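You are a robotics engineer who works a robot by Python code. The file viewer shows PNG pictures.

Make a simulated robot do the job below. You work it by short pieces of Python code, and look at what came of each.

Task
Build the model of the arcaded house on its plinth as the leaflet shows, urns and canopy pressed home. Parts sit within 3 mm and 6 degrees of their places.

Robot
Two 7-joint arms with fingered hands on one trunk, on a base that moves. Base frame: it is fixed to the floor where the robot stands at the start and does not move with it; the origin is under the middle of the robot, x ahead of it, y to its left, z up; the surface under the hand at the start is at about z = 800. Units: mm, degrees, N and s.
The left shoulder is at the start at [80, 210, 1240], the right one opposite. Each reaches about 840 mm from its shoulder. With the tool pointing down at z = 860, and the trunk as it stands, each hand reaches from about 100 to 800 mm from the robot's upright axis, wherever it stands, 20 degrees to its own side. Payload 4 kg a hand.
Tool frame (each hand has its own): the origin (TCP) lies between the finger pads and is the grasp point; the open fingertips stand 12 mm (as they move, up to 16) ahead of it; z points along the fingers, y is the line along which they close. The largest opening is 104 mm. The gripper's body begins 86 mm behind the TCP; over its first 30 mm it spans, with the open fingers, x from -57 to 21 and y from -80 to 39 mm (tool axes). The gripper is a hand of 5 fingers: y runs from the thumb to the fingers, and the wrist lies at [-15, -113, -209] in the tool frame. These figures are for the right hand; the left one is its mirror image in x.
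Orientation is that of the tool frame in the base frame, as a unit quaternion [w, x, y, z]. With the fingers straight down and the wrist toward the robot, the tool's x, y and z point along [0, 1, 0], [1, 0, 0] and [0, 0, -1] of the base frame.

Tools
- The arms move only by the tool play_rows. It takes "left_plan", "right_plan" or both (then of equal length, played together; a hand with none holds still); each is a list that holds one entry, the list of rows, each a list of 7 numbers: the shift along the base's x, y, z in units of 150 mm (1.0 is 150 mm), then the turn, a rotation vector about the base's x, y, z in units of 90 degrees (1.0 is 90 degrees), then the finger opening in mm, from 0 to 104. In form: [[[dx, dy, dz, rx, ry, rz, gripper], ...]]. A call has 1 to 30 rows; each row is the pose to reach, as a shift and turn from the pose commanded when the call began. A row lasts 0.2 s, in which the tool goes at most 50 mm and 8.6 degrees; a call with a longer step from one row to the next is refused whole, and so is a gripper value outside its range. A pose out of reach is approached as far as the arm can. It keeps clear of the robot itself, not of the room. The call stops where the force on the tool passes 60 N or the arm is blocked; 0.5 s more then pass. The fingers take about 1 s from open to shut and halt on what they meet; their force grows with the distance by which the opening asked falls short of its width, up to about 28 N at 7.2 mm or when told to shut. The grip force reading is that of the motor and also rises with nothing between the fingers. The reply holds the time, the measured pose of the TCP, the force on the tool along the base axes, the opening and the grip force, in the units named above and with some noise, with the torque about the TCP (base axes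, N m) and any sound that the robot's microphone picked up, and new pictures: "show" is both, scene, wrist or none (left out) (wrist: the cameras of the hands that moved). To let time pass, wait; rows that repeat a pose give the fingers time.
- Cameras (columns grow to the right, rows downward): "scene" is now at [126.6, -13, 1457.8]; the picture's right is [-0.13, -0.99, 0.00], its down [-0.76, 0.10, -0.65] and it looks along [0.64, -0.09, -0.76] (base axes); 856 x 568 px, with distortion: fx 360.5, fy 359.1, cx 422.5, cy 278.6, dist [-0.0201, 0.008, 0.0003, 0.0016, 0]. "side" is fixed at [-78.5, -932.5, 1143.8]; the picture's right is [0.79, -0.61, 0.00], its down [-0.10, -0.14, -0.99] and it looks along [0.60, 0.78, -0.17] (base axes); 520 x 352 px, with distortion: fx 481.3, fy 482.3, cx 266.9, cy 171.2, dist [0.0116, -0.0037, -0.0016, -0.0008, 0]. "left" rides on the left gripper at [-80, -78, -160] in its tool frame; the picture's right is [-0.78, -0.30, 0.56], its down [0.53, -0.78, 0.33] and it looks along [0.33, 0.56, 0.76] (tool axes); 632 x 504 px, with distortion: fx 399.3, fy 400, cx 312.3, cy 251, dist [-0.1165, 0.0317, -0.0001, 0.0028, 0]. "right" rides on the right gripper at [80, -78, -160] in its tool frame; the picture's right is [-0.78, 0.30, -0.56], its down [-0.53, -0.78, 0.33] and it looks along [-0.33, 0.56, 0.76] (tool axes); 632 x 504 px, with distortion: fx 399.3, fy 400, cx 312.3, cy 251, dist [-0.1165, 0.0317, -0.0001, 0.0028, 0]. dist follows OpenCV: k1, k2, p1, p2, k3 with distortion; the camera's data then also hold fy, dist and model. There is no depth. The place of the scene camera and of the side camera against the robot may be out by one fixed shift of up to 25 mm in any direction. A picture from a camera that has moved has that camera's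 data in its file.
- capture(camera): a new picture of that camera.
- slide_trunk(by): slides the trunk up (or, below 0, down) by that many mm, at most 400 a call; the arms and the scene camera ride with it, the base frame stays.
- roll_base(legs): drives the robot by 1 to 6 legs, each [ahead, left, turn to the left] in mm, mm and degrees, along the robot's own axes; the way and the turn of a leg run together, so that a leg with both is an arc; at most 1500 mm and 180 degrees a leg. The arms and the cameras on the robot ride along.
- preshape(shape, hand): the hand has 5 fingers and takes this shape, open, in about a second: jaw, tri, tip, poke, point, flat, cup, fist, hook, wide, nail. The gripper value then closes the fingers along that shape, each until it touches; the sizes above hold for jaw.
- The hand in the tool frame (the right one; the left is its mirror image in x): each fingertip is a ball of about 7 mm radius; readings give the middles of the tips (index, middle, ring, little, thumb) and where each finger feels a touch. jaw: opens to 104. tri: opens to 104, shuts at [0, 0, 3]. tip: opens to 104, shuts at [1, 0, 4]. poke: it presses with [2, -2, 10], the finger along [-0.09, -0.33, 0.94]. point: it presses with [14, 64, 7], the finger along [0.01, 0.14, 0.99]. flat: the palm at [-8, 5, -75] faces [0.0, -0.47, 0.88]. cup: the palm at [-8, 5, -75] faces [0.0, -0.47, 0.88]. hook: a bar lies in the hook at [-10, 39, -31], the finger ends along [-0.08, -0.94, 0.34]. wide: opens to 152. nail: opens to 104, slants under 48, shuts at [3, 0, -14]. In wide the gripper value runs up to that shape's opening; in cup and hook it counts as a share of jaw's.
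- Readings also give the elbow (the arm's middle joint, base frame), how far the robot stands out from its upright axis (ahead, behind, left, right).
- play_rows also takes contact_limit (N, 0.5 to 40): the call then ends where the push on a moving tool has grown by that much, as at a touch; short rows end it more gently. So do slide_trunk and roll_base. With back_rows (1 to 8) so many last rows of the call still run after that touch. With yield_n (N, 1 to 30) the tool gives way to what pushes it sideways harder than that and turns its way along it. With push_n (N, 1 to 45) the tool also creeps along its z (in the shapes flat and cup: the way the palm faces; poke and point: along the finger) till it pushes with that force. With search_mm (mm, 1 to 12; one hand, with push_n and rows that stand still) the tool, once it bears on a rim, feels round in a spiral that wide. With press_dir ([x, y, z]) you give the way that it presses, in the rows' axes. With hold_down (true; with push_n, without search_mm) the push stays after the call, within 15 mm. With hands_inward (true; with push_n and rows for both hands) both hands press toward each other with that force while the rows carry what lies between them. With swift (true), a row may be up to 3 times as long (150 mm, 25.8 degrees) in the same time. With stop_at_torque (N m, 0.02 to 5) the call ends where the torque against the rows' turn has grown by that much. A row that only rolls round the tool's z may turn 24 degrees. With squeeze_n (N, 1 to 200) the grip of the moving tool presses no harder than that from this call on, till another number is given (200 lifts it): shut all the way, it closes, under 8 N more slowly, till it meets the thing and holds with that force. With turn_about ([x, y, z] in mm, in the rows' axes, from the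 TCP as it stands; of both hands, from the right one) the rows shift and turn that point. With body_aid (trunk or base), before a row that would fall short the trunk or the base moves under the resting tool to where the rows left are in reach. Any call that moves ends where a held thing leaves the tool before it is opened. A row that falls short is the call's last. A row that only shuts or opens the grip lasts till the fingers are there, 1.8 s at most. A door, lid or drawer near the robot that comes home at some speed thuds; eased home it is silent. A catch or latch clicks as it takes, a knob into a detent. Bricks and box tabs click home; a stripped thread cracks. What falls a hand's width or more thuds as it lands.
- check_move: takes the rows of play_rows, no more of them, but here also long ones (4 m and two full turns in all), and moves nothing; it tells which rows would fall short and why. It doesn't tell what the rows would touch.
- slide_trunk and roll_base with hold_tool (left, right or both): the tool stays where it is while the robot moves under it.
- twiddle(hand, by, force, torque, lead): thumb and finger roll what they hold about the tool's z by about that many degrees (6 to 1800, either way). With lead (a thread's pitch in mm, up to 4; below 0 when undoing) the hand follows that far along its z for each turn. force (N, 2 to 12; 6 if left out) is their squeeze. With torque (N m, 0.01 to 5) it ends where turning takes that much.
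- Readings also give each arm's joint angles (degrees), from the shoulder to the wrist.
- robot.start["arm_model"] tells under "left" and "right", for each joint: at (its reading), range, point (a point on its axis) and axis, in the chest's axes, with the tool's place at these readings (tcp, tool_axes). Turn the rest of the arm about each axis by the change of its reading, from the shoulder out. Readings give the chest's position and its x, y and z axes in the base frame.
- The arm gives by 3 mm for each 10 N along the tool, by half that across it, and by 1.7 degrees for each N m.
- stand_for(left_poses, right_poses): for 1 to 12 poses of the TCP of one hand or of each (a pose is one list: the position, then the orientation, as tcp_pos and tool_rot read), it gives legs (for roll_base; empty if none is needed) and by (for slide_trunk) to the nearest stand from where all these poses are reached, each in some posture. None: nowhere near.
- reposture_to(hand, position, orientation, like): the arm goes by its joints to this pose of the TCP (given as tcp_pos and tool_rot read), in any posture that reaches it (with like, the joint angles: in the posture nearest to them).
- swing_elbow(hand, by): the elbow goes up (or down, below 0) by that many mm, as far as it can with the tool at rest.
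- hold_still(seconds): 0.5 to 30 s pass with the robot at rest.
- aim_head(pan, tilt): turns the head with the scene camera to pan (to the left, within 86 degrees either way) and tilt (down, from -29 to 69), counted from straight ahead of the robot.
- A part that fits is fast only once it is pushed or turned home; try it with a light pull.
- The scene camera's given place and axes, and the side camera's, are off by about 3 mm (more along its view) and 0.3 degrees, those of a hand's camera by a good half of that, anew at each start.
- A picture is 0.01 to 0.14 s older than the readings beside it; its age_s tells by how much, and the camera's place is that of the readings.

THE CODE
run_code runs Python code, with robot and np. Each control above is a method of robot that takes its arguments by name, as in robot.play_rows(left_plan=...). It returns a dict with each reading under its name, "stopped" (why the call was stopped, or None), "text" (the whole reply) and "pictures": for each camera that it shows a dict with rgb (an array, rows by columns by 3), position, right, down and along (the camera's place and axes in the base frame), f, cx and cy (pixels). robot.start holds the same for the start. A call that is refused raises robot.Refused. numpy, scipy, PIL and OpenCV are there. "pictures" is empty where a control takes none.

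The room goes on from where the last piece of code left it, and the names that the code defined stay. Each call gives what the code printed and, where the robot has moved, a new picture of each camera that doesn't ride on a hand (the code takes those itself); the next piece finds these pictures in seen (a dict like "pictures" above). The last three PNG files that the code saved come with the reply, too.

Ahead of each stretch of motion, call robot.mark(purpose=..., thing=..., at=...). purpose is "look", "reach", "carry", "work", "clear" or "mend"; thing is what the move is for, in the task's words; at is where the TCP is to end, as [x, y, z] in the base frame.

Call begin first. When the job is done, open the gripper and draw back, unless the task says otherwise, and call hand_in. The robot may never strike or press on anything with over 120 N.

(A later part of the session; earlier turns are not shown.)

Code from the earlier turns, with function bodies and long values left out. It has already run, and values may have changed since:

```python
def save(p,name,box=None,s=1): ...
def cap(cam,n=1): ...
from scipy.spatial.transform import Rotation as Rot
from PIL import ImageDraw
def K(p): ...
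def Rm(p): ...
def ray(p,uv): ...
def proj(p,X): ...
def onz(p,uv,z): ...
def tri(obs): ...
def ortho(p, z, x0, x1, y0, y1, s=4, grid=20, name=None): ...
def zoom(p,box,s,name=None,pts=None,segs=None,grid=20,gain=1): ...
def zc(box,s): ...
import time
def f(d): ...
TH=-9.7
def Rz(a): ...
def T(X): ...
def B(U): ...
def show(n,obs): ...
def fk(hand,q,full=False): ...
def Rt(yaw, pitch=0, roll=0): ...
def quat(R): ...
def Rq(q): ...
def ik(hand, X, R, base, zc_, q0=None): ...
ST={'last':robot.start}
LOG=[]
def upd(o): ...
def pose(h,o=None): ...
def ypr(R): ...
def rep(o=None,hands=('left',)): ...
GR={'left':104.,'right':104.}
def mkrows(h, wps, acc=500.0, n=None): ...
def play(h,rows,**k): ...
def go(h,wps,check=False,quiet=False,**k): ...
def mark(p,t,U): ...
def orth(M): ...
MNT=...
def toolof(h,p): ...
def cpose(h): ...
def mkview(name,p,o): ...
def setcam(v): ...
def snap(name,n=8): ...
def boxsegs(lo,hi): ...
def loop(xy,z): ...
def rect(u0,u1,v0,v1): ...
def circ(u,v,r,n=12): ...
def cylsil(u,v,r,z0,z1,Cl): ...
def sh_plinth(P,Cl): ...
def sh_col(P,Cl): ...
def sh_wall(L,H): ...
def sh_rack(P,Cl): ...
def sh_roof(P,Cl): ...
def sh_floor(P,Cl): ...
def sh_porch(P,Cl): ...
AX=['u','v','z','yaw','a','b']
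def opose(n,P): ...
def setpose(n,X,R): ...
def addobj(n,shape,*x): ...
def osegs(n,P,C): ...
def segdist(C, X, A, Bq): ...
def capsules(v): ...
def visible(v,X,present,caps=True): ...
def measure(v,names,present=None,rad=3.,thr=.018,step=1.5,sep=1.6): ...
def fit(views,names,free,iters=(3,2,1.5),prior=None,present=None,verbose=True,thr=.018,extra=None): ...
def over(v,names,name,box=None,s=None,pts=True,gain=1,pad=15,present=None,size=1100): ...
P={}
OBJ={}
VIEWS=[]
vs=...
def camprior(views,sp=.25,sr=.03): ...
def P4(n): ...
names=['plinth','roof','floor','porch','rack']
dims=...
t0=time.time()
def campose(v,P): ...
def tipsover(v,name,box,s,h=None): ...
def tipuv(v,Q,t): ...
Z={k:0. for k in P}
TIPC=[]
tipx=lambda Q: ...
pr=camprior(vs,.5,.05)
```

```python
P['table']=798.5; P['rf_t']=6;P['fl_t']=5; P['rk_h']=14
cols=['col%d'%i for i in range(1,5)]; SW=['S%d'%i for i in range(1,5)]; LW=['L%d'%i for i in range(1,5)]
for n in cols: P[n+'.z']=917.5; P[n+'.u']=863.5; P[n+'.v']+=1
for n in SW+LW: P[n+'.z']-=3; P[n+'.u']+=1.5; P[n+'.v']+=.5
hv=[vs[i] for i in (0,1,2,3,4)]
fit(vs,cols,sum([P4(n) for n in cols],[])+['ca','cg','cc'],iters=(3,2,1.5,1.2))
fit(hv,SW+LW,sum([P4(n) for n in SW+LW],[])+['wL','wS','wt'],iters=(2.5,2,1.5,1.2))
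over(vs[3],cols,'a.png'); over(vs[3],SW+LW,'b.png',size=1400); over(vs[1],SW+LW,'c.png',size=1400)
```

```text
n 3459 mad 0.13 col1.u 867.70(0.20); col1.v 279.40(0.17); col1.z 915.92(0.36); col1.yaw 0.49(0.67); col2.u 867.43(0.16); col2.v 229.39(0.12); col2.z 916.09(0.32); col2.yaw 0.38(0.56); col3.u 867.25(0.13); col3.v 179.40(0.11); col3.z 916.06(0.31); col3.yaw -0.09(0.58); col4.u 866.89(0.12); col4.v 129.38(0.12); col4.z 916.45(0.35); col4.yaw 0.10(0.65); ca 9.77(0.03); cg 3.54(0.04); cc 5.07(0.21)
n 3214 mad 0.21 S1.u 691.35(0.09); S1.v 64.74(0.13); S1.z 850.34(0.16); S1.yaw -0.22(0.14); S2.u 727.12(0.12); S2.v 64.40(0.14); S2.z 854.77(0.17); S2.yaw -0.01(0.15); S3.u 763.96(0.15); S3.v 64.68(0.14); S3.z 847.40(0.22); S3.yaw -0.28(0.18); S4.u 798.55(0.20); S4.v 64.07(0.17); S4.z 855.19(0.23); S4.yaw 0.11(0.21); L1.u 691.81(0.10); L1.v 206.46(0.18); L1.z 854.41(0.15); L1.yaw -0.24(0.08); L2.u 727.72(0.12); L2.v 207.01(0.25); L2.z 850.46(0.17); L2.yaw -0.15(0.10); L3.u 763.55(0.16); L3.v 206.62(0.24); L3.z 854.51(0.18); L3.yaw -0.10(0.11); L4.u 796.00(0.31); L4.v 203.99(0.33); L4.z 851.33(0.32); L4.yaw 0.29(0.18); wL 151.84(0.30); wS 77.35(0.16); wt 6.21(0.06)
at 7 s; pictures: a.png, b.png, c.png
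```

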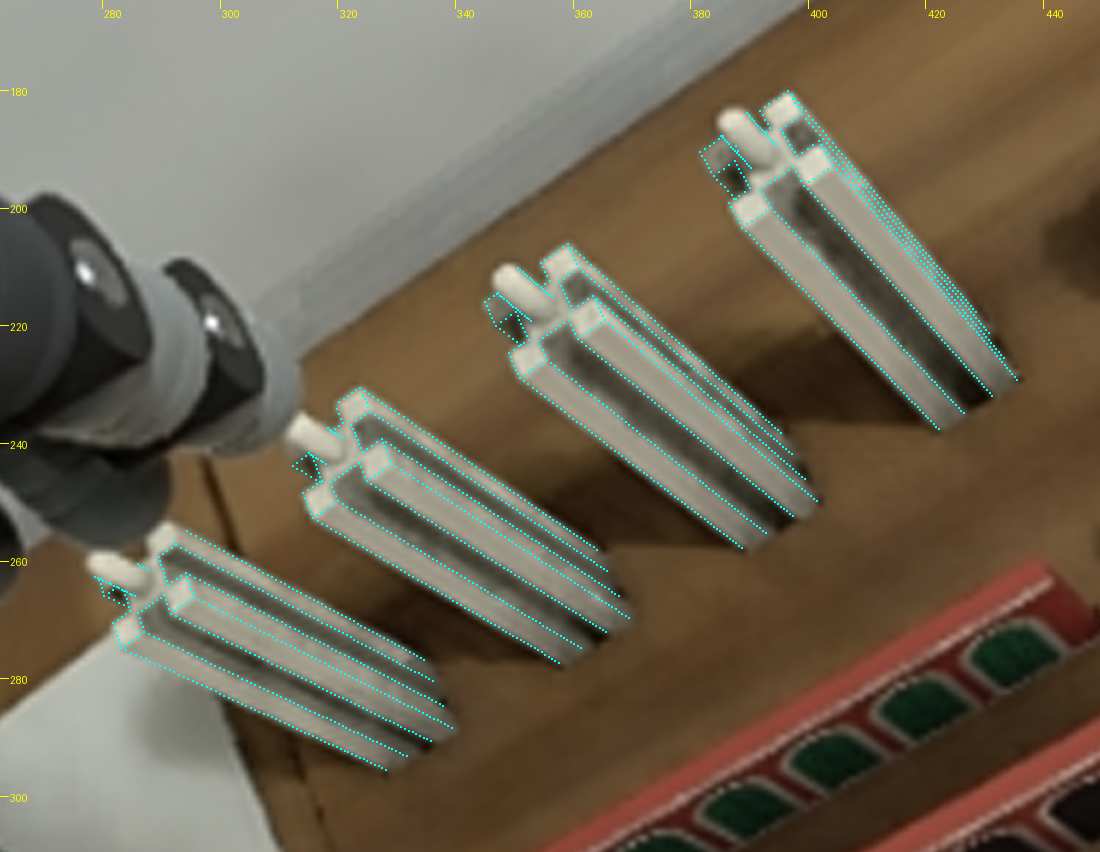

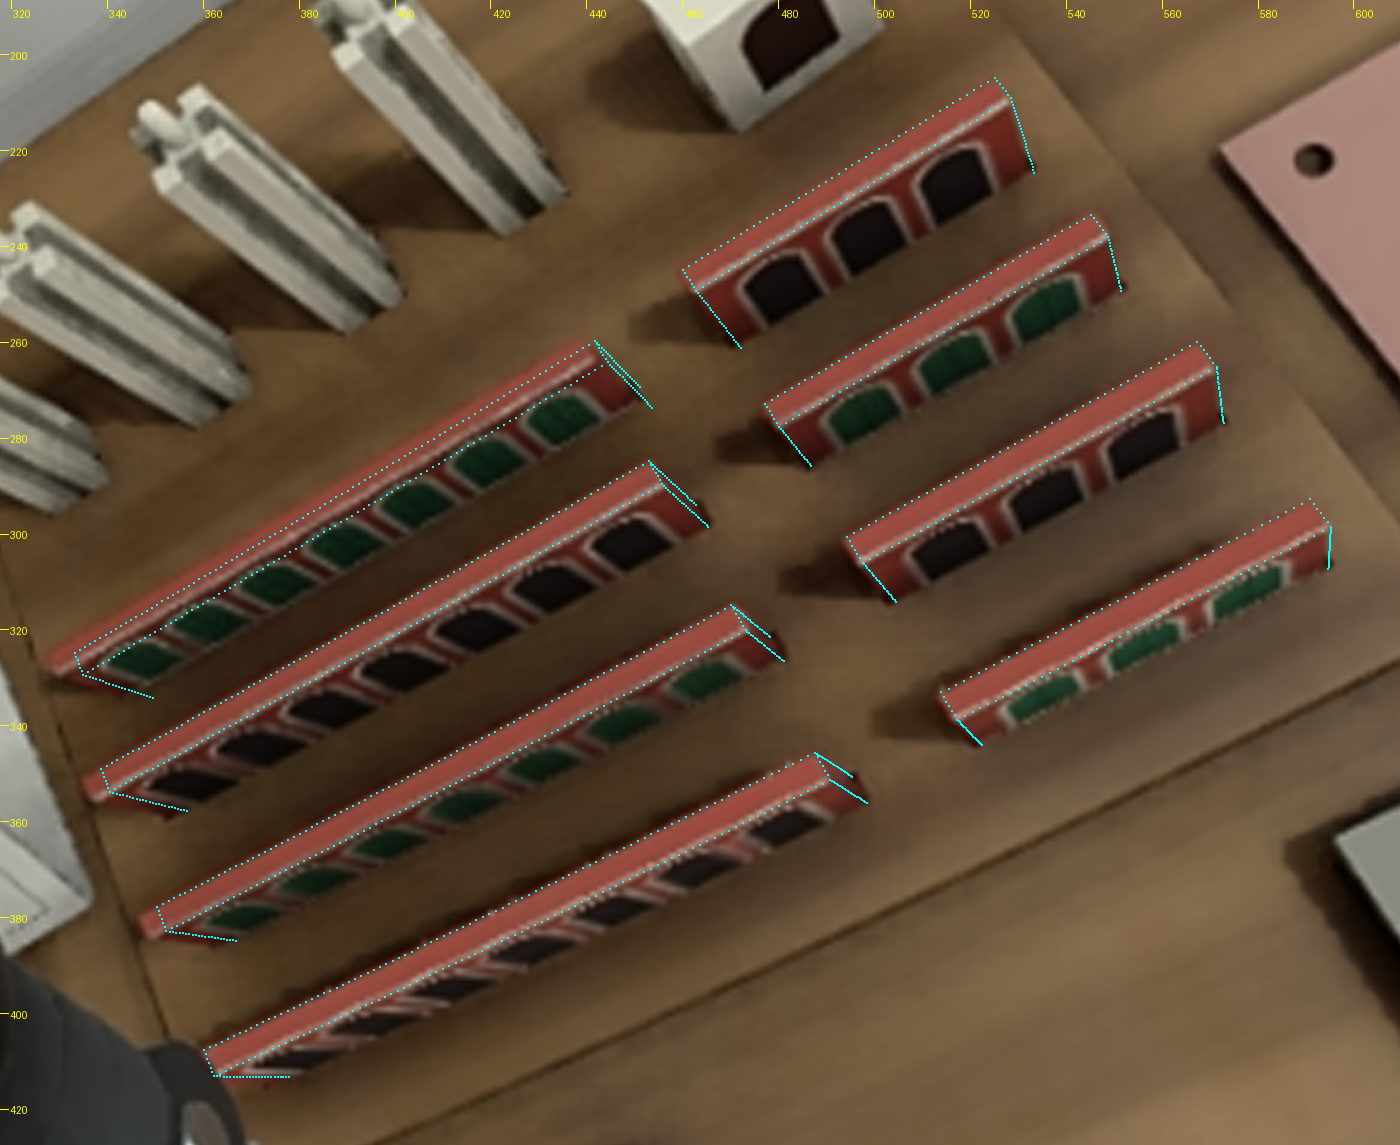

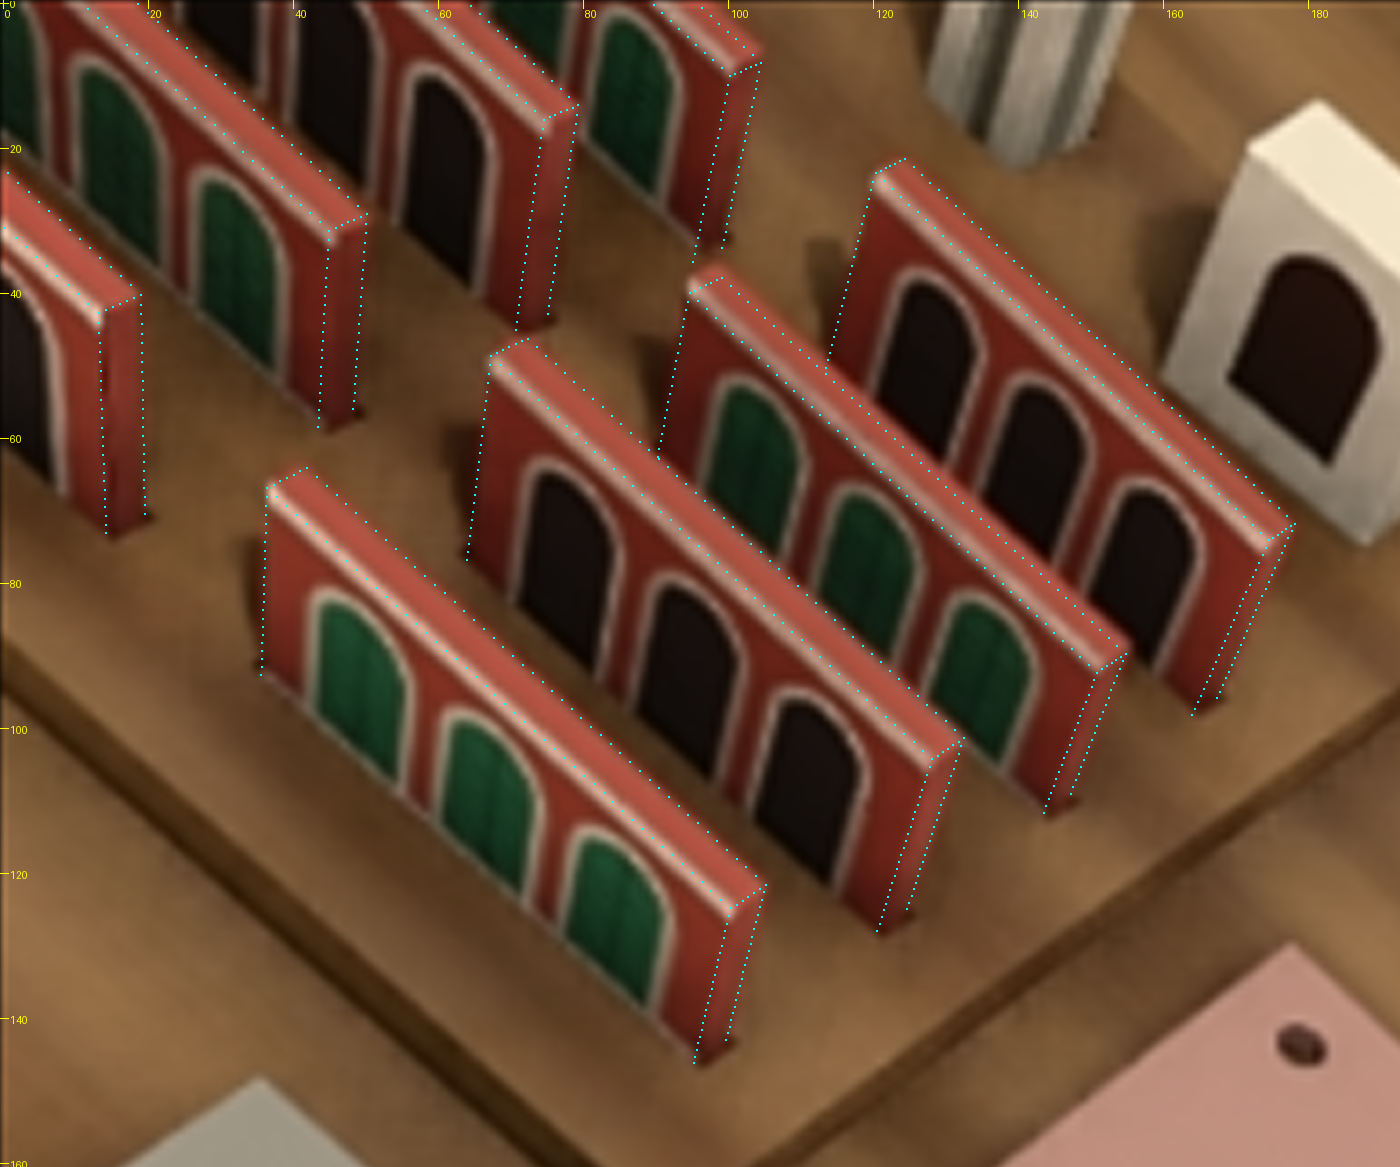

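```python
P.update(wL=157,wS=77,wt=6,ca=9.9,cg=3.55,cc=5.3,cH=112,wH1=50,wH2=46)
for i in range(4):
    for k,v_,zs in (('S',64.5,(850.5,854.6)),('L',209.2,(854.6,850.5))):
        n=k+str(i+1); P[n+'.u']=691.4+36*i+(.3 if k=='L' else 0); P[n+'.v']=v_; P[n+'.z']=zs[i%2]; P[n+'.yaw']=-.17
mark('reach','column',[867,129,945])
o=upd(robot.preshape(shape='tip',hand='left')); rep(o,('left','right')); print(o['left_fingertips'])
v=snap('left'); print(v['tcp']); w=snap('right'); print(w['tcp'],vs[4]['tcp'],vs[3]['tcp'])
save(v,'a.png',s=2); s_=snap('scene'); zoom(s_,(170,170,330,330),6,'b.png',gain=1.5); d_=snap('side'); zoom(d_,(220,0,340,110),8,'c.png',gain=1.4)
```

```text
left t 7.6 uvz [ 682.2  167.2 1108.1] ypr [ 0.4 -0.1  0.2] F [-0.1 -0.2 -0.2] M [-0.01, 0.04, -0.02] gap 102.2 gf 0.1 stop None
right t 7.6 uvz [ 535.2 -353.6  974.7] ypr [65.3  0.3 -0.3] F [-1.4  0.5  0.3] M [0.01, 0.04, 0.03] gap 103.5 gf 0.0 stop None
[[0.2, 57.7, 3.1], [9.2, -3.1, -46.2], [25.7, -6.6, -52.4], [37.5, -9.0, -57.1], [-0.3, -59.5, 2.0]]
[ 682.79  165.73 1109.06]
[ 533.65 -353.64  975.07] [ 535.33 -352.9   975.99] [ 685.13  164.7  1107.55]
at 8 s; pictures: scene, side, a.png, b.png, c.png
```

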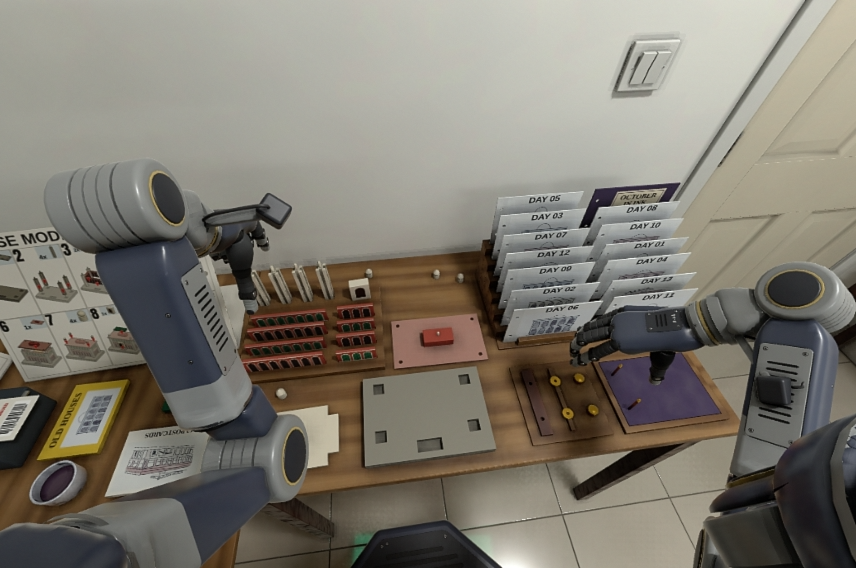

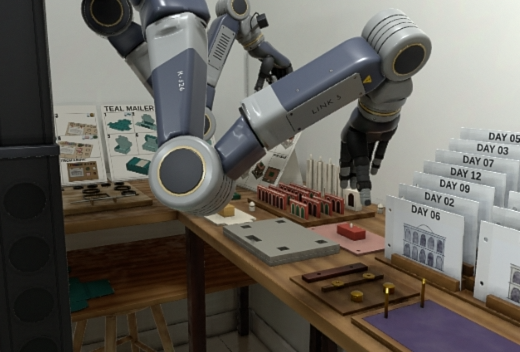

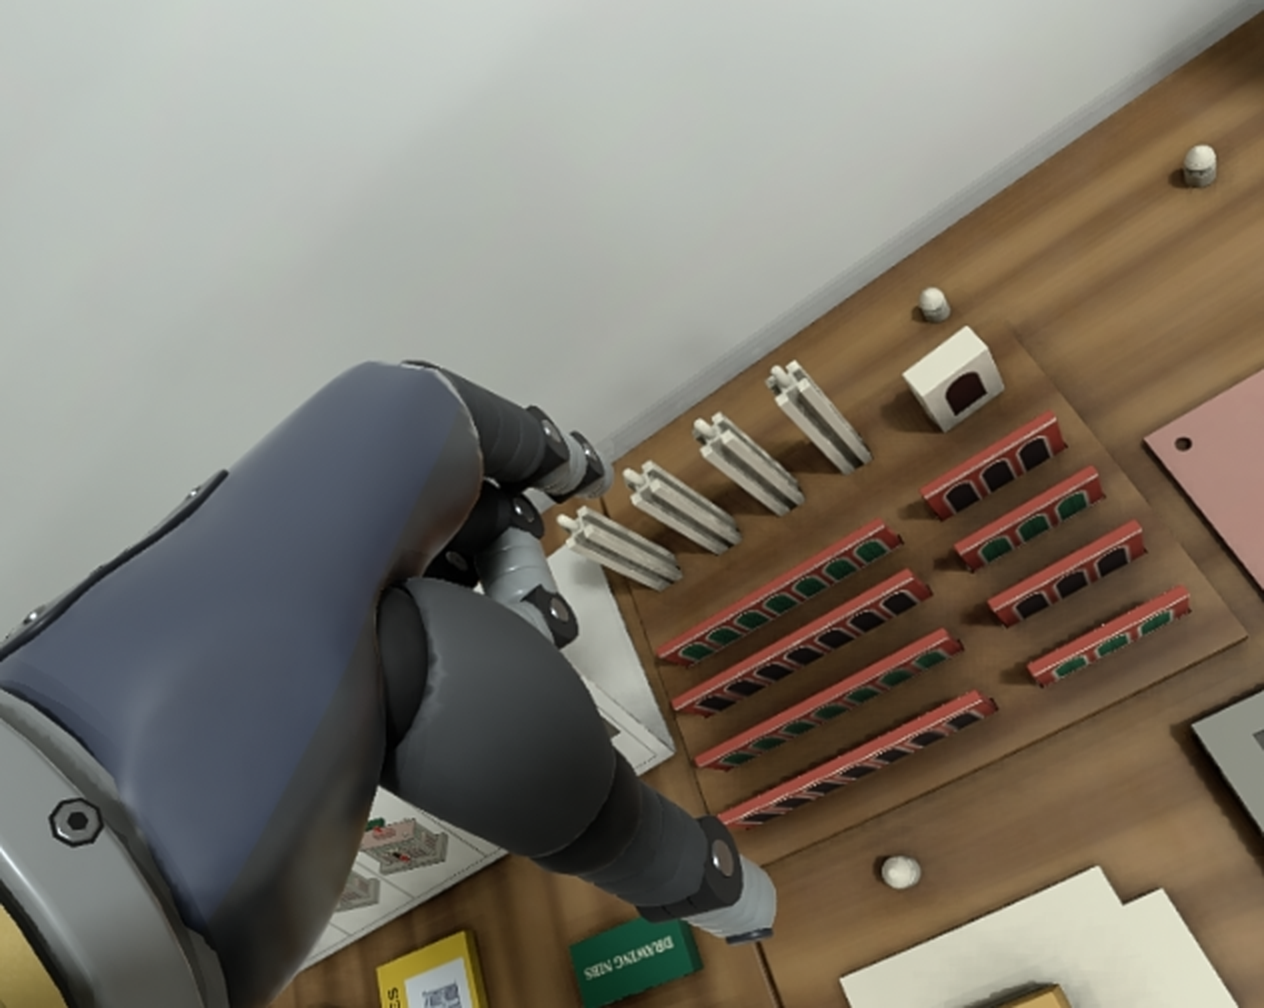

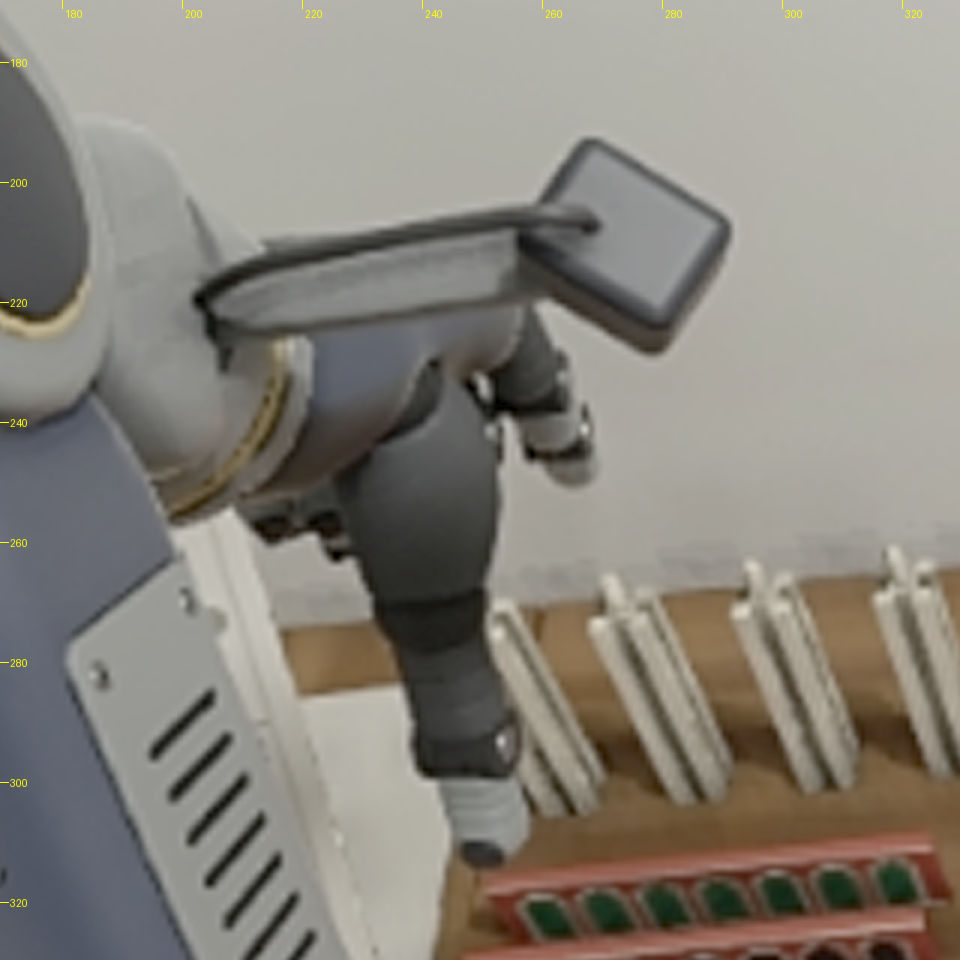

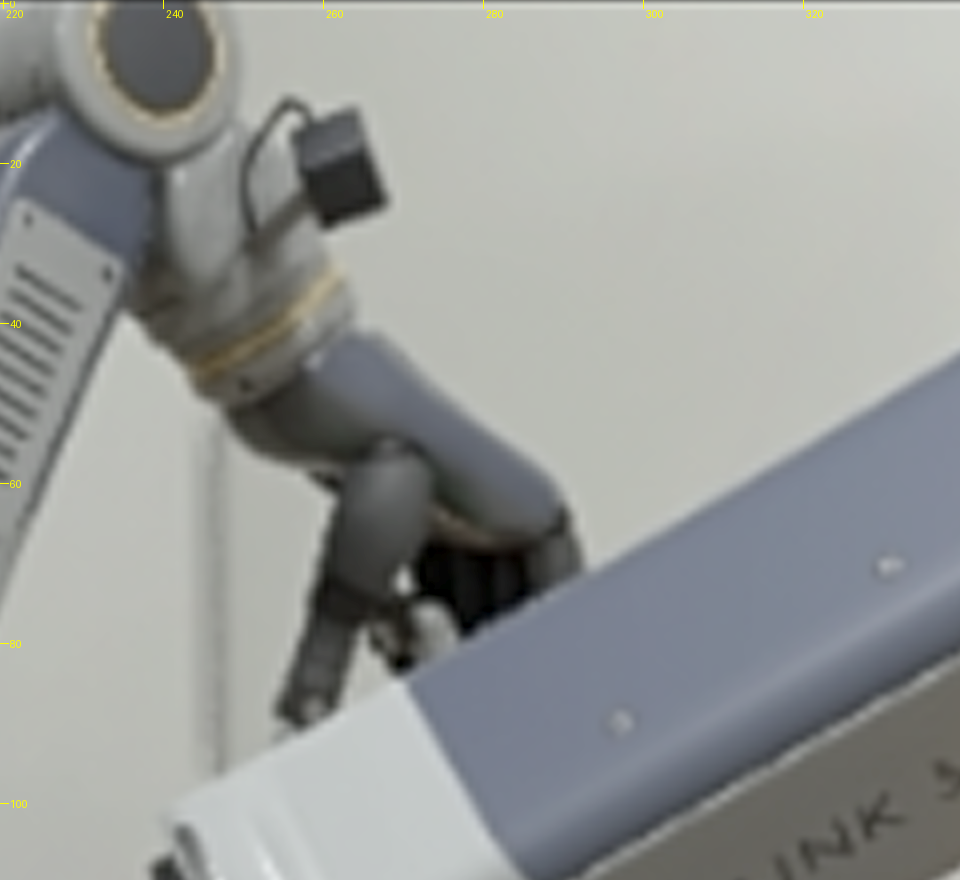

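```python
def intool(v,uv,x):
    d=ray(v,uv)[0]@v['Rt']; C=v['Rt'].T@(v['position']-v['tcp']); return C+d*(x-C[0])/d[0]
for n,uv in (('mid DIP',(278,305.5)),('mid PIP',(260,257)),('idx PIP',(276,216)),('idx DIP',(293,228)),('thumb IP',(361,429))):
    print(n,[intool(v,uv,x) for x in ((0,3) if 'mid' in n else (-8,-12))])
zoom(v,(220,190,330,340),7,'a.png',gain=1.6,grid=10)
go('left',[([867,129.4,950],Rt(0),45)],check=True)
```

```text
mid DIP [array([  0.  ,   1.43, -34.09]), array([  3.  ,   4.42, -29.3 ])]
mid PIP [array([  0.  ,  26.16, -37.15]), array([  3.  ,  30.09, -32.47])]
idx PIP [array([ -8.  ,  51.79, -25.08]), array([-12.  ,  44.53, -32.69])]
idx DIP [array([ -8.  ,  50.67, -11.23]), array([-12.  ,  43.48, -19.6 ])]
thumb IP [array([ -8.  , -53.76, -15.67]), array([-12.  , -55.13, -23.8 ])]
9 every row is in reach
left fingertips at the last pose, as now bent (base frame): [[932.0, -28.0, 948.0], [875.0, -9.0, 997.0], [873.0, 8.0, 1002.0], [873.0, 20.0, 1007.0], [818.0, -8.0, 949.0]]
at 8 s; pictures: scene, side, a.png
```

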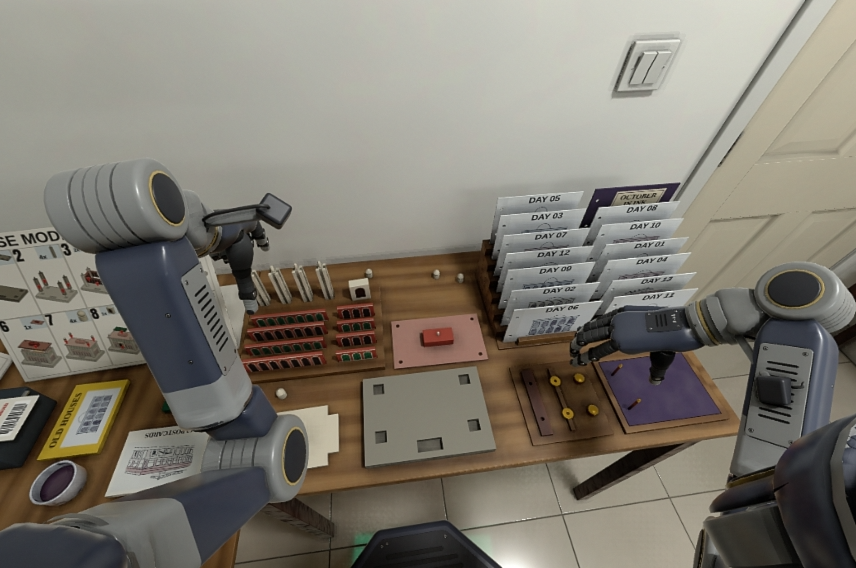

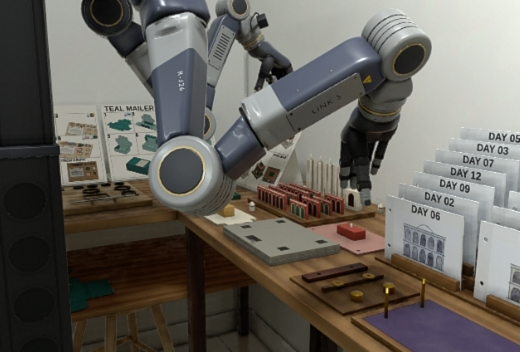

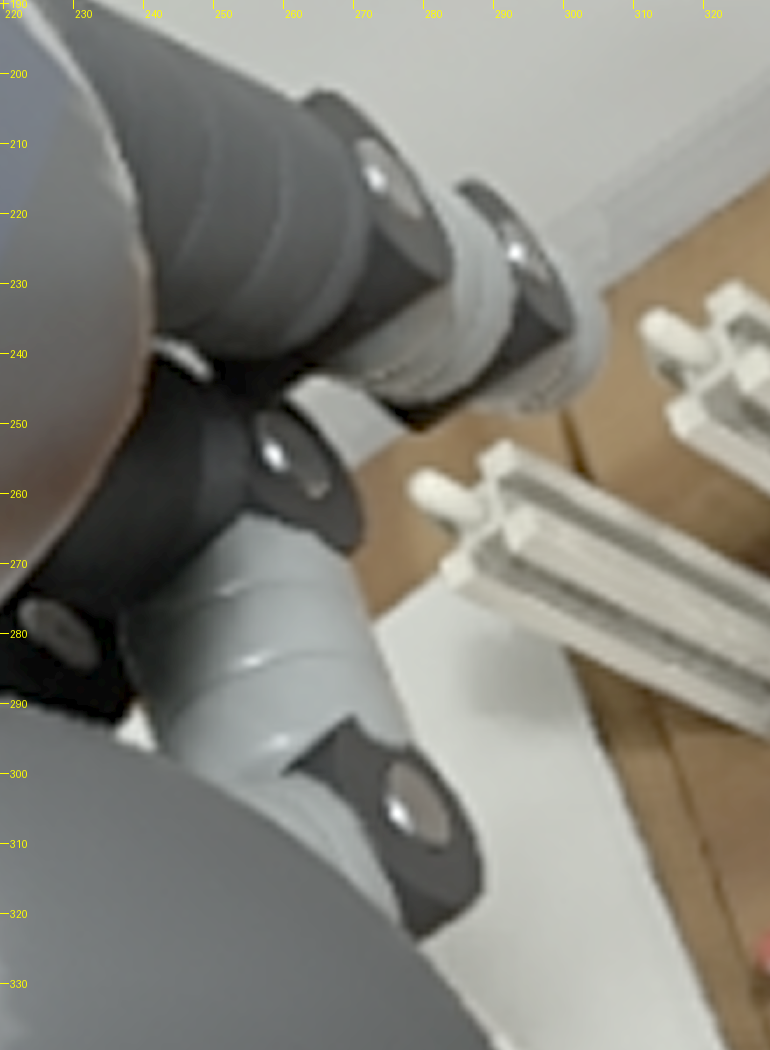

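```python
src2=r'''
EST={}
def rmean(Rs,w): return Rot.from_matrix(np.array(Rs)).mean(weights=w).as_matrix()
def readpose(h):
    o=ST['last']; X1,R1=np.array(o[h+'_tcp_pos'],float),Rq(o[h+'_tool_rot']); X2,R2=cpose(h)
    return (X1+X2)/2,rmean([R1,R2],[1,1])
def pose(h,o=None):
    if o is None and h in EST: return EST[h]
    o=o or ST['last']; return np.array(o[h+'_tcp_pos'],float),Rq(o[h+'_tool_rot'])
def play(h,rows,**k):
    rows=np.array(rows,float); X0,R0=pose(h)
    o=upd(robot.play_rows(**{h+'_plan':[rows.tolist()]},**k)); GR[h]=float(rows[-1,6])
    Xm,Rm_=readpose(h); Xp=X0+rows[-1,:3]*150; Rp=Rot.from_rotvec(rows[-1,3:6]*np.pi/2).as_matrix()@R0
    if o['stopped'] or any(x in k for x in ('push_n','yield_n','turn_about')) or np.linalg.norm(Xm-Xp)>3.5: EST[h]=(Xm,Rm_)
    else:
        w=.5 if np.abs(rows[:,:6]).max()>.5 else .15
        EST[h]=(Xp+w*(Xm-Xp),rmean([Rp,Rm_],[1-w,w]))
    ST['dev']=T(Xm-Xp); LOG.append((h,o['time'],T(Xp),T(Xm)))
    return o
def here(h): X,R=pose(h); return T(X),R
def snap(name,n=8):
    p=cap(name,n)
    if name in MNT and name in EST:
        X,R=EST[name]; p['position']=X+R@MNT[name][0]; p['right'],p['down'],p['along']=MNT[name][1]@R.T
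    v=mkview(name,p,ST['last']); v['id']='v%d'%len(VIEWS); VIEWS.append(v)
    for i in range(6): P[v['id']+'.c%d'%i]=0.
    v['present']=list(OBJ); v['P']={k:x for k,x in P.items() if k.split('.')[0] in OBJ}
    return v
def vtool(v):
    c=np.array([P[v['id']+'.c%d'%i] for i in range(6)]); R=Rot.from_rotvec(np.radians(c[3:])).as_matrix()@v['R0']; C=v['C0']+v['R0'].T@c[:3]
    Rt_=R.T@MNT[v['name']][1]; return C-Rt_@MNT[v['name']][0],Rt_
def vprior(v,sp=.8,sr=.1): return {v['id']+'.c%d'%i:(0,sp if i<3 else sr) for i in range(6)}
def loc(v,names,free=(),sp=.8,sr=.12,prior=None,iters=(3,2,1.5),set_=True,verbose=True):
    pr=vprior(v,sp,sr); fr=list(pr)+list(free); pr.update(prior or {})
    t0=v['tcp'].copy(); fit([v],names,fr,iters=iters,prior=pr,verbose=verbose)
    if v['name'] in MNT:
        v['tcp'],v['Rt']=vtool(v)
        if set_: EST[v['name']]=(B(v['tcp']),Rz(TH)@v['Rt'])
        print(v['name'],'tcp',v['tcp'],'shift',v['tcp']-t0,'ypr',ypr(Rz(TH)@v['Rt']))
def inhand(h,n):
    X,R=here(h); R=Rz(-TH)@R; Xo,Ro=opose(n,P); return R.T@(Xo-X),R.T@Ro
def ride(h,n):
    X,R=here(h); R=Rz(-TH)@R; x,r=HELD[n]; setpose(n,X+R@x,R@r)
def toolfor(n,Xo,Ro):
    x,r=HELD[n]; R=Ro@r.T; return np.array(Xo)-R@x,Rz(TH)@R
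def op(n): return np.array([P[n+'.'+k] for k in AX])
HELD={}
'''
exec(src2)
def capsules(v):
    o=v['o']; out=[]
    for h in ('left','right'):
        X=T(o[h+'_tcp_pos']); R=Rz(-TH)@Rq(o[h+'_tool_rot']); m=1 if h=='right' else -1
        if v['name']==h: X,R=v['tcp'],v['Rt']
        W=lambda p:X+R@(np.array(p,float)*[m,1,1])
        kn=[(10,42,-72),(-10,42,-72),(-28,40,-72),(-45,36,-76),(2,-40,-75)]
        for i,(tl,k) in enumerate(zip(o[h+'_fingertips'],kn)):
            t=X+R@np.array(tl); k=W(k)
            if tl[2]<-35 and i<4:
                a=X+R@np.array([tl[0],tl[1]+6,tl[2]+15]); b=X+R@np.array([tl[0],tl[1]+31,tl[2]+12]); out+=[(t,a,9),(a,b,10),(b,k,11)]
            else:
                mid=(t+k)/2+R@np.array([0,(1 if i<4 else -1)*6.,0]); out+=[(t,mid,9.5),(mid,k,13)]
        out+=[(W((2,-40,-75)),W((-5,-45,-100)),19),(W((-18,20,-85)),W((-15,-70,-160)),36)]
        if v['name']!=h:
            out+=[(W((-15,-113,-209)),W((-15,-70,-160)),55),(W((80,-78,-160)),W((0,-78,-170)),32),(W((-15,-113,-209)),T(o[h+'_elbow']),68)]
            ch=T(o['chest position']); out.append((ch+[77,-210*m,0],T(o[h+'_elbow']),75))
    return out
EST['left']=readpose('left'); EST['right']=readpose('right')
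STATIC=['plinth','rack','porch','roof','floor']
v=snap('left'); loc(v,STATIC+cols)
mark('reach','column',[867,129.4,910])
o=go('left',[([867,129.4,975],Rt(0),38,200,30),([867,129.4,940],Rt(0),38,120)]); print(ST['dev'],o['left_fingertips'])
v=snap('left'); loc(v,STATIC+cols); over(v,cols+['porch','rack'],'a.png',box=(200,100,632,504))
```

```text
n 1083 mad 0.12 v12.c0 0.14(0.46); v12.c1 -0.62(0.46); v12.c2 0.12(0.26); v12.c3 -0.02(0.05); v12.c4 -0.01(0.06); v12.c5 0.10(0.03)
left tcp [ 683.02  165.97 1108.57] shift [ 0.54 -0.51 -0.01] ypr [ 0.46 -0.08  0.1 ]
left t 10.7 uvz [867.1 131.4 940.6] ypr [-0.3 -0.2  0.1] F [-0.6  0.7  0. ] M [-0.01, -0.02, -0.01] gap 37.9 gf 0.1 stop None
    left joints allow a turn about the tool's z of: [80.0, -80.0]
[0.54 2.04 0.39] [[-0.3, 25.9, 3.3], [8.8, -4.2, -46.5], [25.0, -6.7, -54.7], [36.0, -8.0, -62.5], [-0.3, -27.0, 2.9]]
n 581 mad 0.34 v13.c0 -0.79(0.31); v13.c1 -0.53(0.23); v13.c2 -1.18(0.31); v13.c3 -0.02(0.06); v13.c4 0.02(0.08); v13.c5 -0.13(0.05)
left tcp [867.36 130.46 941.81] shift [0.09 0.05 1.61] ypr [-0.24 -0.14  0.12]
at 11 s; pictures: scene, side, a.png
```

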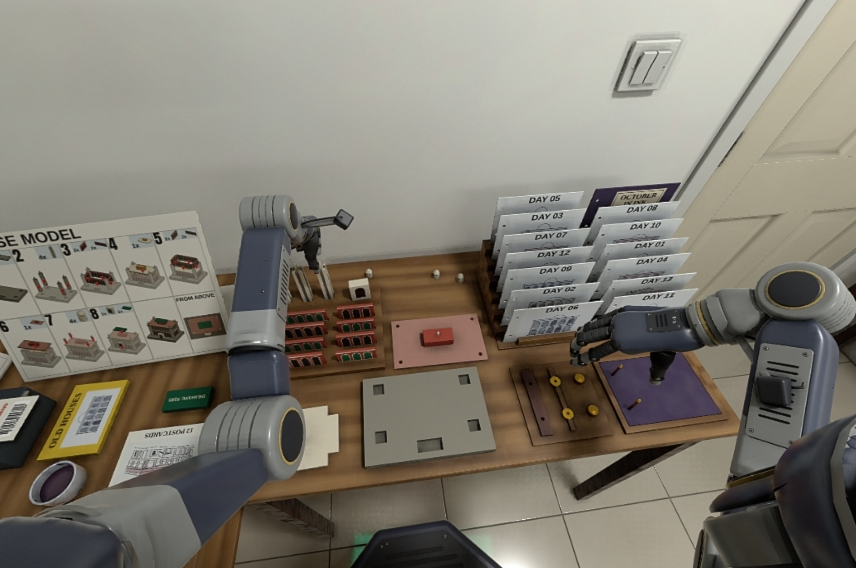

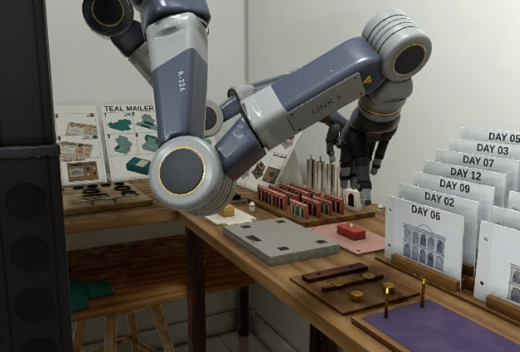

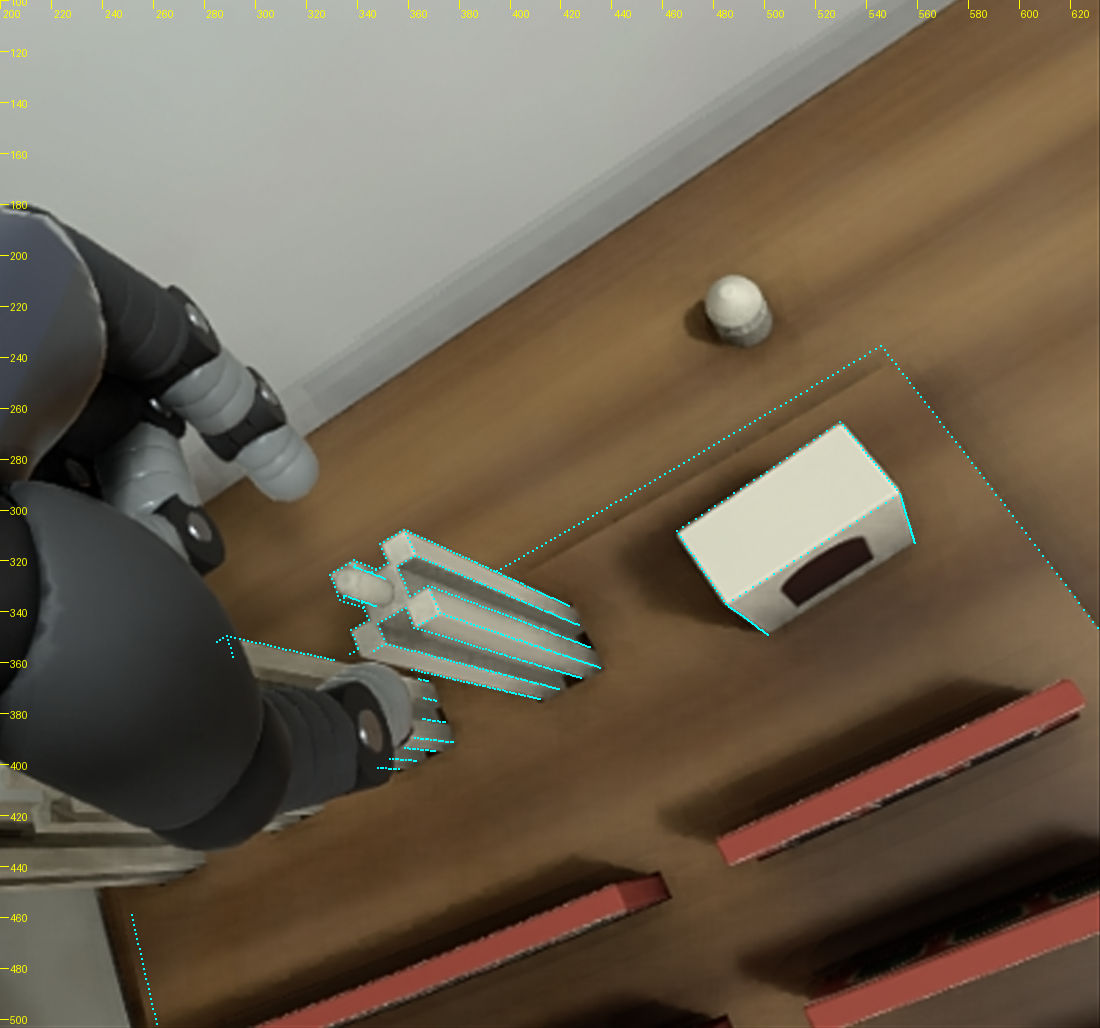

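```python
HM=[(0,170),(215,178),(247,222),(243,283),(277,318),(307,368),(307,425),(277,440),(200,415),(170,504),(0,504)]
HMASK={'left':[HM],'right':[[(624.6-a if a>0 else 640,b) for a,b in HM]]}
_snap=snap
def snap(name,n=8):
    v=_snap(name,n)
    if name in HMASK: v['mask']=list(HMASK[name])
    return v
v['mask']=HMASK['left']; P['rk_u']=222
loc(v,['col4','porch','rack','S4','L4'],free=['ca','cg','cc','pegr','rk_u','col4.u','col4.v','col4.z','col4.yaw','col4.a','col4.b','wt'],prior={'col4.u':(867,.3),'col4.v':(129.4,.3),'col4.z':(916.2,.3)},iters=(2.5,2,1.5))
over(v,['col4'],'a.png',pad=8); zoom(v,(320,295,445,385),10,'b.png',gain=1.2)
```

```text
n 688 mad 0.23 v13.c0 -0.83(0.35); v13.c1 -0.49(0.38); v13.c2 -1.44(0.32); v13.c3 0.06(0.08); v13.c4 0.05(0.09); v13.c5 -0.02(0.06); ca 9.82(0.05); cg 3.76(0.06); cc 4.97(0.11); pegr 2.75(0.13); rk_u 221.17(0.49); col4.u 866.70(0.16); col4.v 129.62(0.16); col4.z 916.17(0.27); col4.yaw -0.38(0.32); col4.a -0.71(0.38); col4.b 0.63(0.38); wt 6.32(0.07)
left tcp [866.98 130.56 941.98] shift [-0.38  0.1   0.17] ypr [-0.1  -0.14  0.1 ]
at 11 s; pictures: a.png, b.png
```

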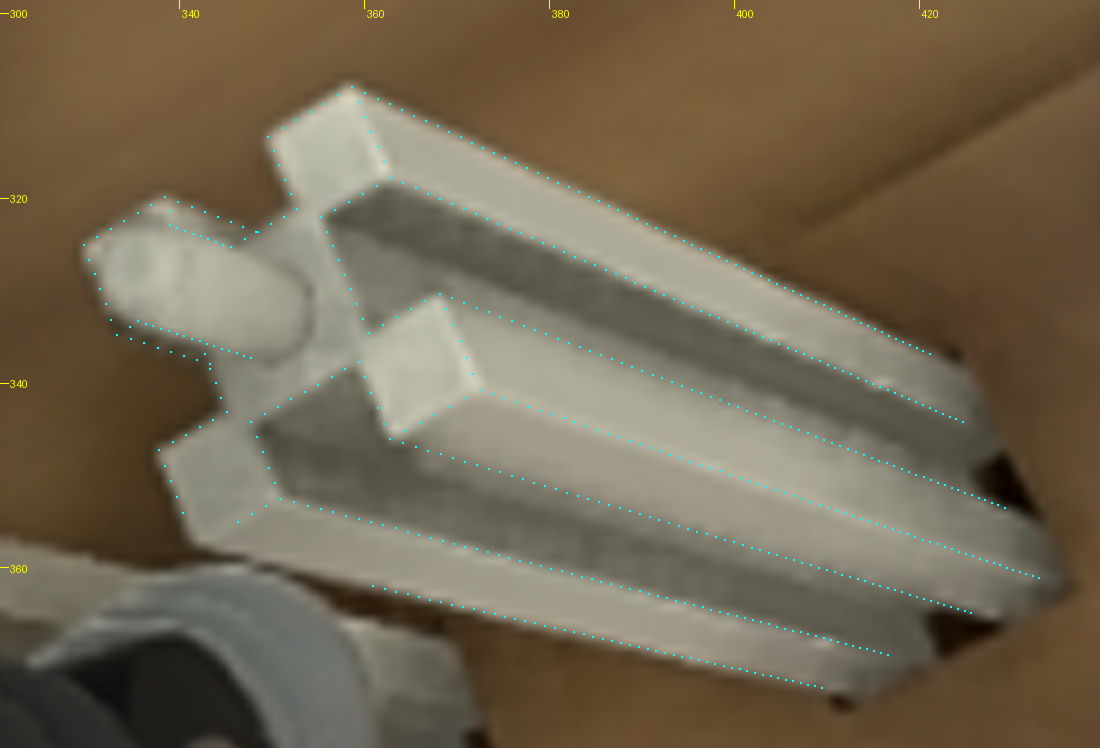

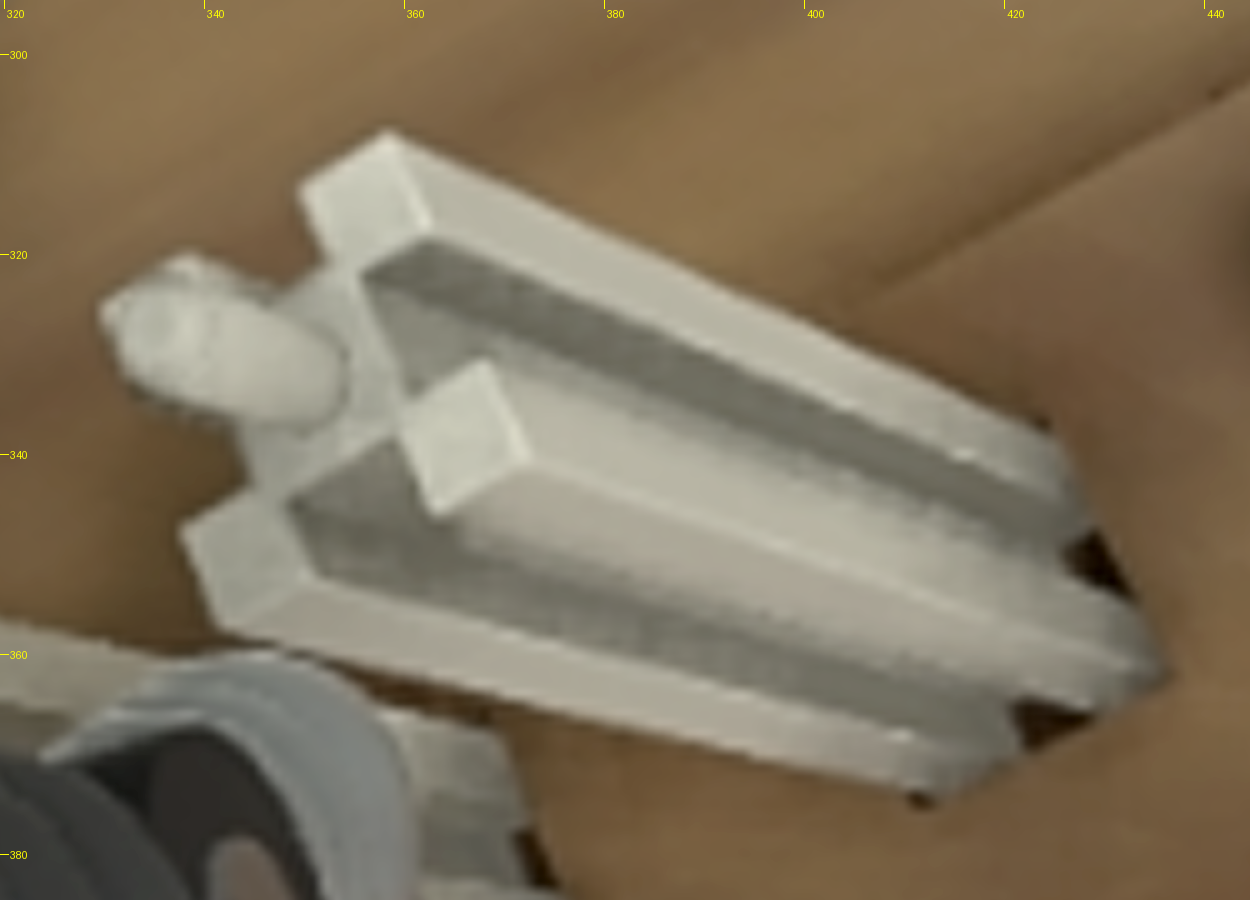

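```python
P.update(ca=9.9,cg=3.7,cc=5,pegr=2.9,wt=6.1); P['col4.a']=P['col4.b']=0
def grip(h,g,squeeze=None,n=1,**k):
    if squeeze: k['squeeze_n']=squeeze
    o=play(h,[[0,0,0,0,0,0,g]]*n,**k); rep(o,(h,)); return o
def gogrip(h,wps,g,squeeze=None,**k):
    rows=mkrows(h,wps); last=rows[-1].copy(); last[6]=g
    if squeeze: k['squeeze_n']=squeeze
    o=play(h,np.vstack([rows,last]),**k); rep(o,(h,)); return o
o=gogrip('left',[([867.3,129.7,910.5],Rt(0),34,80)],0,squeeze=12); print(o['left_fingertips'],ST['dev'])
v=snap('left'); loc(v,['porch','rack','S4','L4']); 
fit([v],['col4'],['col4'],prior={'col4.z':(916.2,.3)},iters=(3,2,1.5))
over(v,['col4','porch','S4','L4'],'a.png',box=(250,200,632,504))
```

```text
left t 13.2 uvz [865.2 130.8 907.1] ypr [-0.1  0.1 -0.1] F [0.6 0.2 0.2] M [0.01, 0.03, 0.02] gap 11.7 gf 12.0 stop None
    left joints allow a turn about the tool's z of: [70.0, -70.0] / left_touch: [[-0.4, 8.9, 3.0], -, -, -, [-0.1, -6.5, 1.6]]
[[-0.8, 9.5, 2.2], [8.1, -3.7, -52.0], [25.4, -7.6, -60.9], [35.8, -8.3, -67.8], [-0.5, -11.2, 2.3]] [-1.63  0.51 -3.14]
n 345 mad 0.33 v14.c0 -0.51(0.31); v14.c1 -1.11(0.33); v14.c2 -1.31(0.27); v14.c3 -0.00(0.07); v14.c4 0.05(0.08); v14.c5 0.09(0.06)
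left tcp [866.01 129.67 909.09] shift [ 0.34 -0.55  1.73] ypr [-0.04  0.12 -0.05]
n 286 mad 0.18 col4.u 866.43(0.16); col4.v 130.98(0.16); col4.z 916.24(0.29); col4.yaw 1.50(0.36); col4.a -0.55(0.28); col4.b 0.36(0.28)
at 13 s; pictures: scene, side, a.png
```

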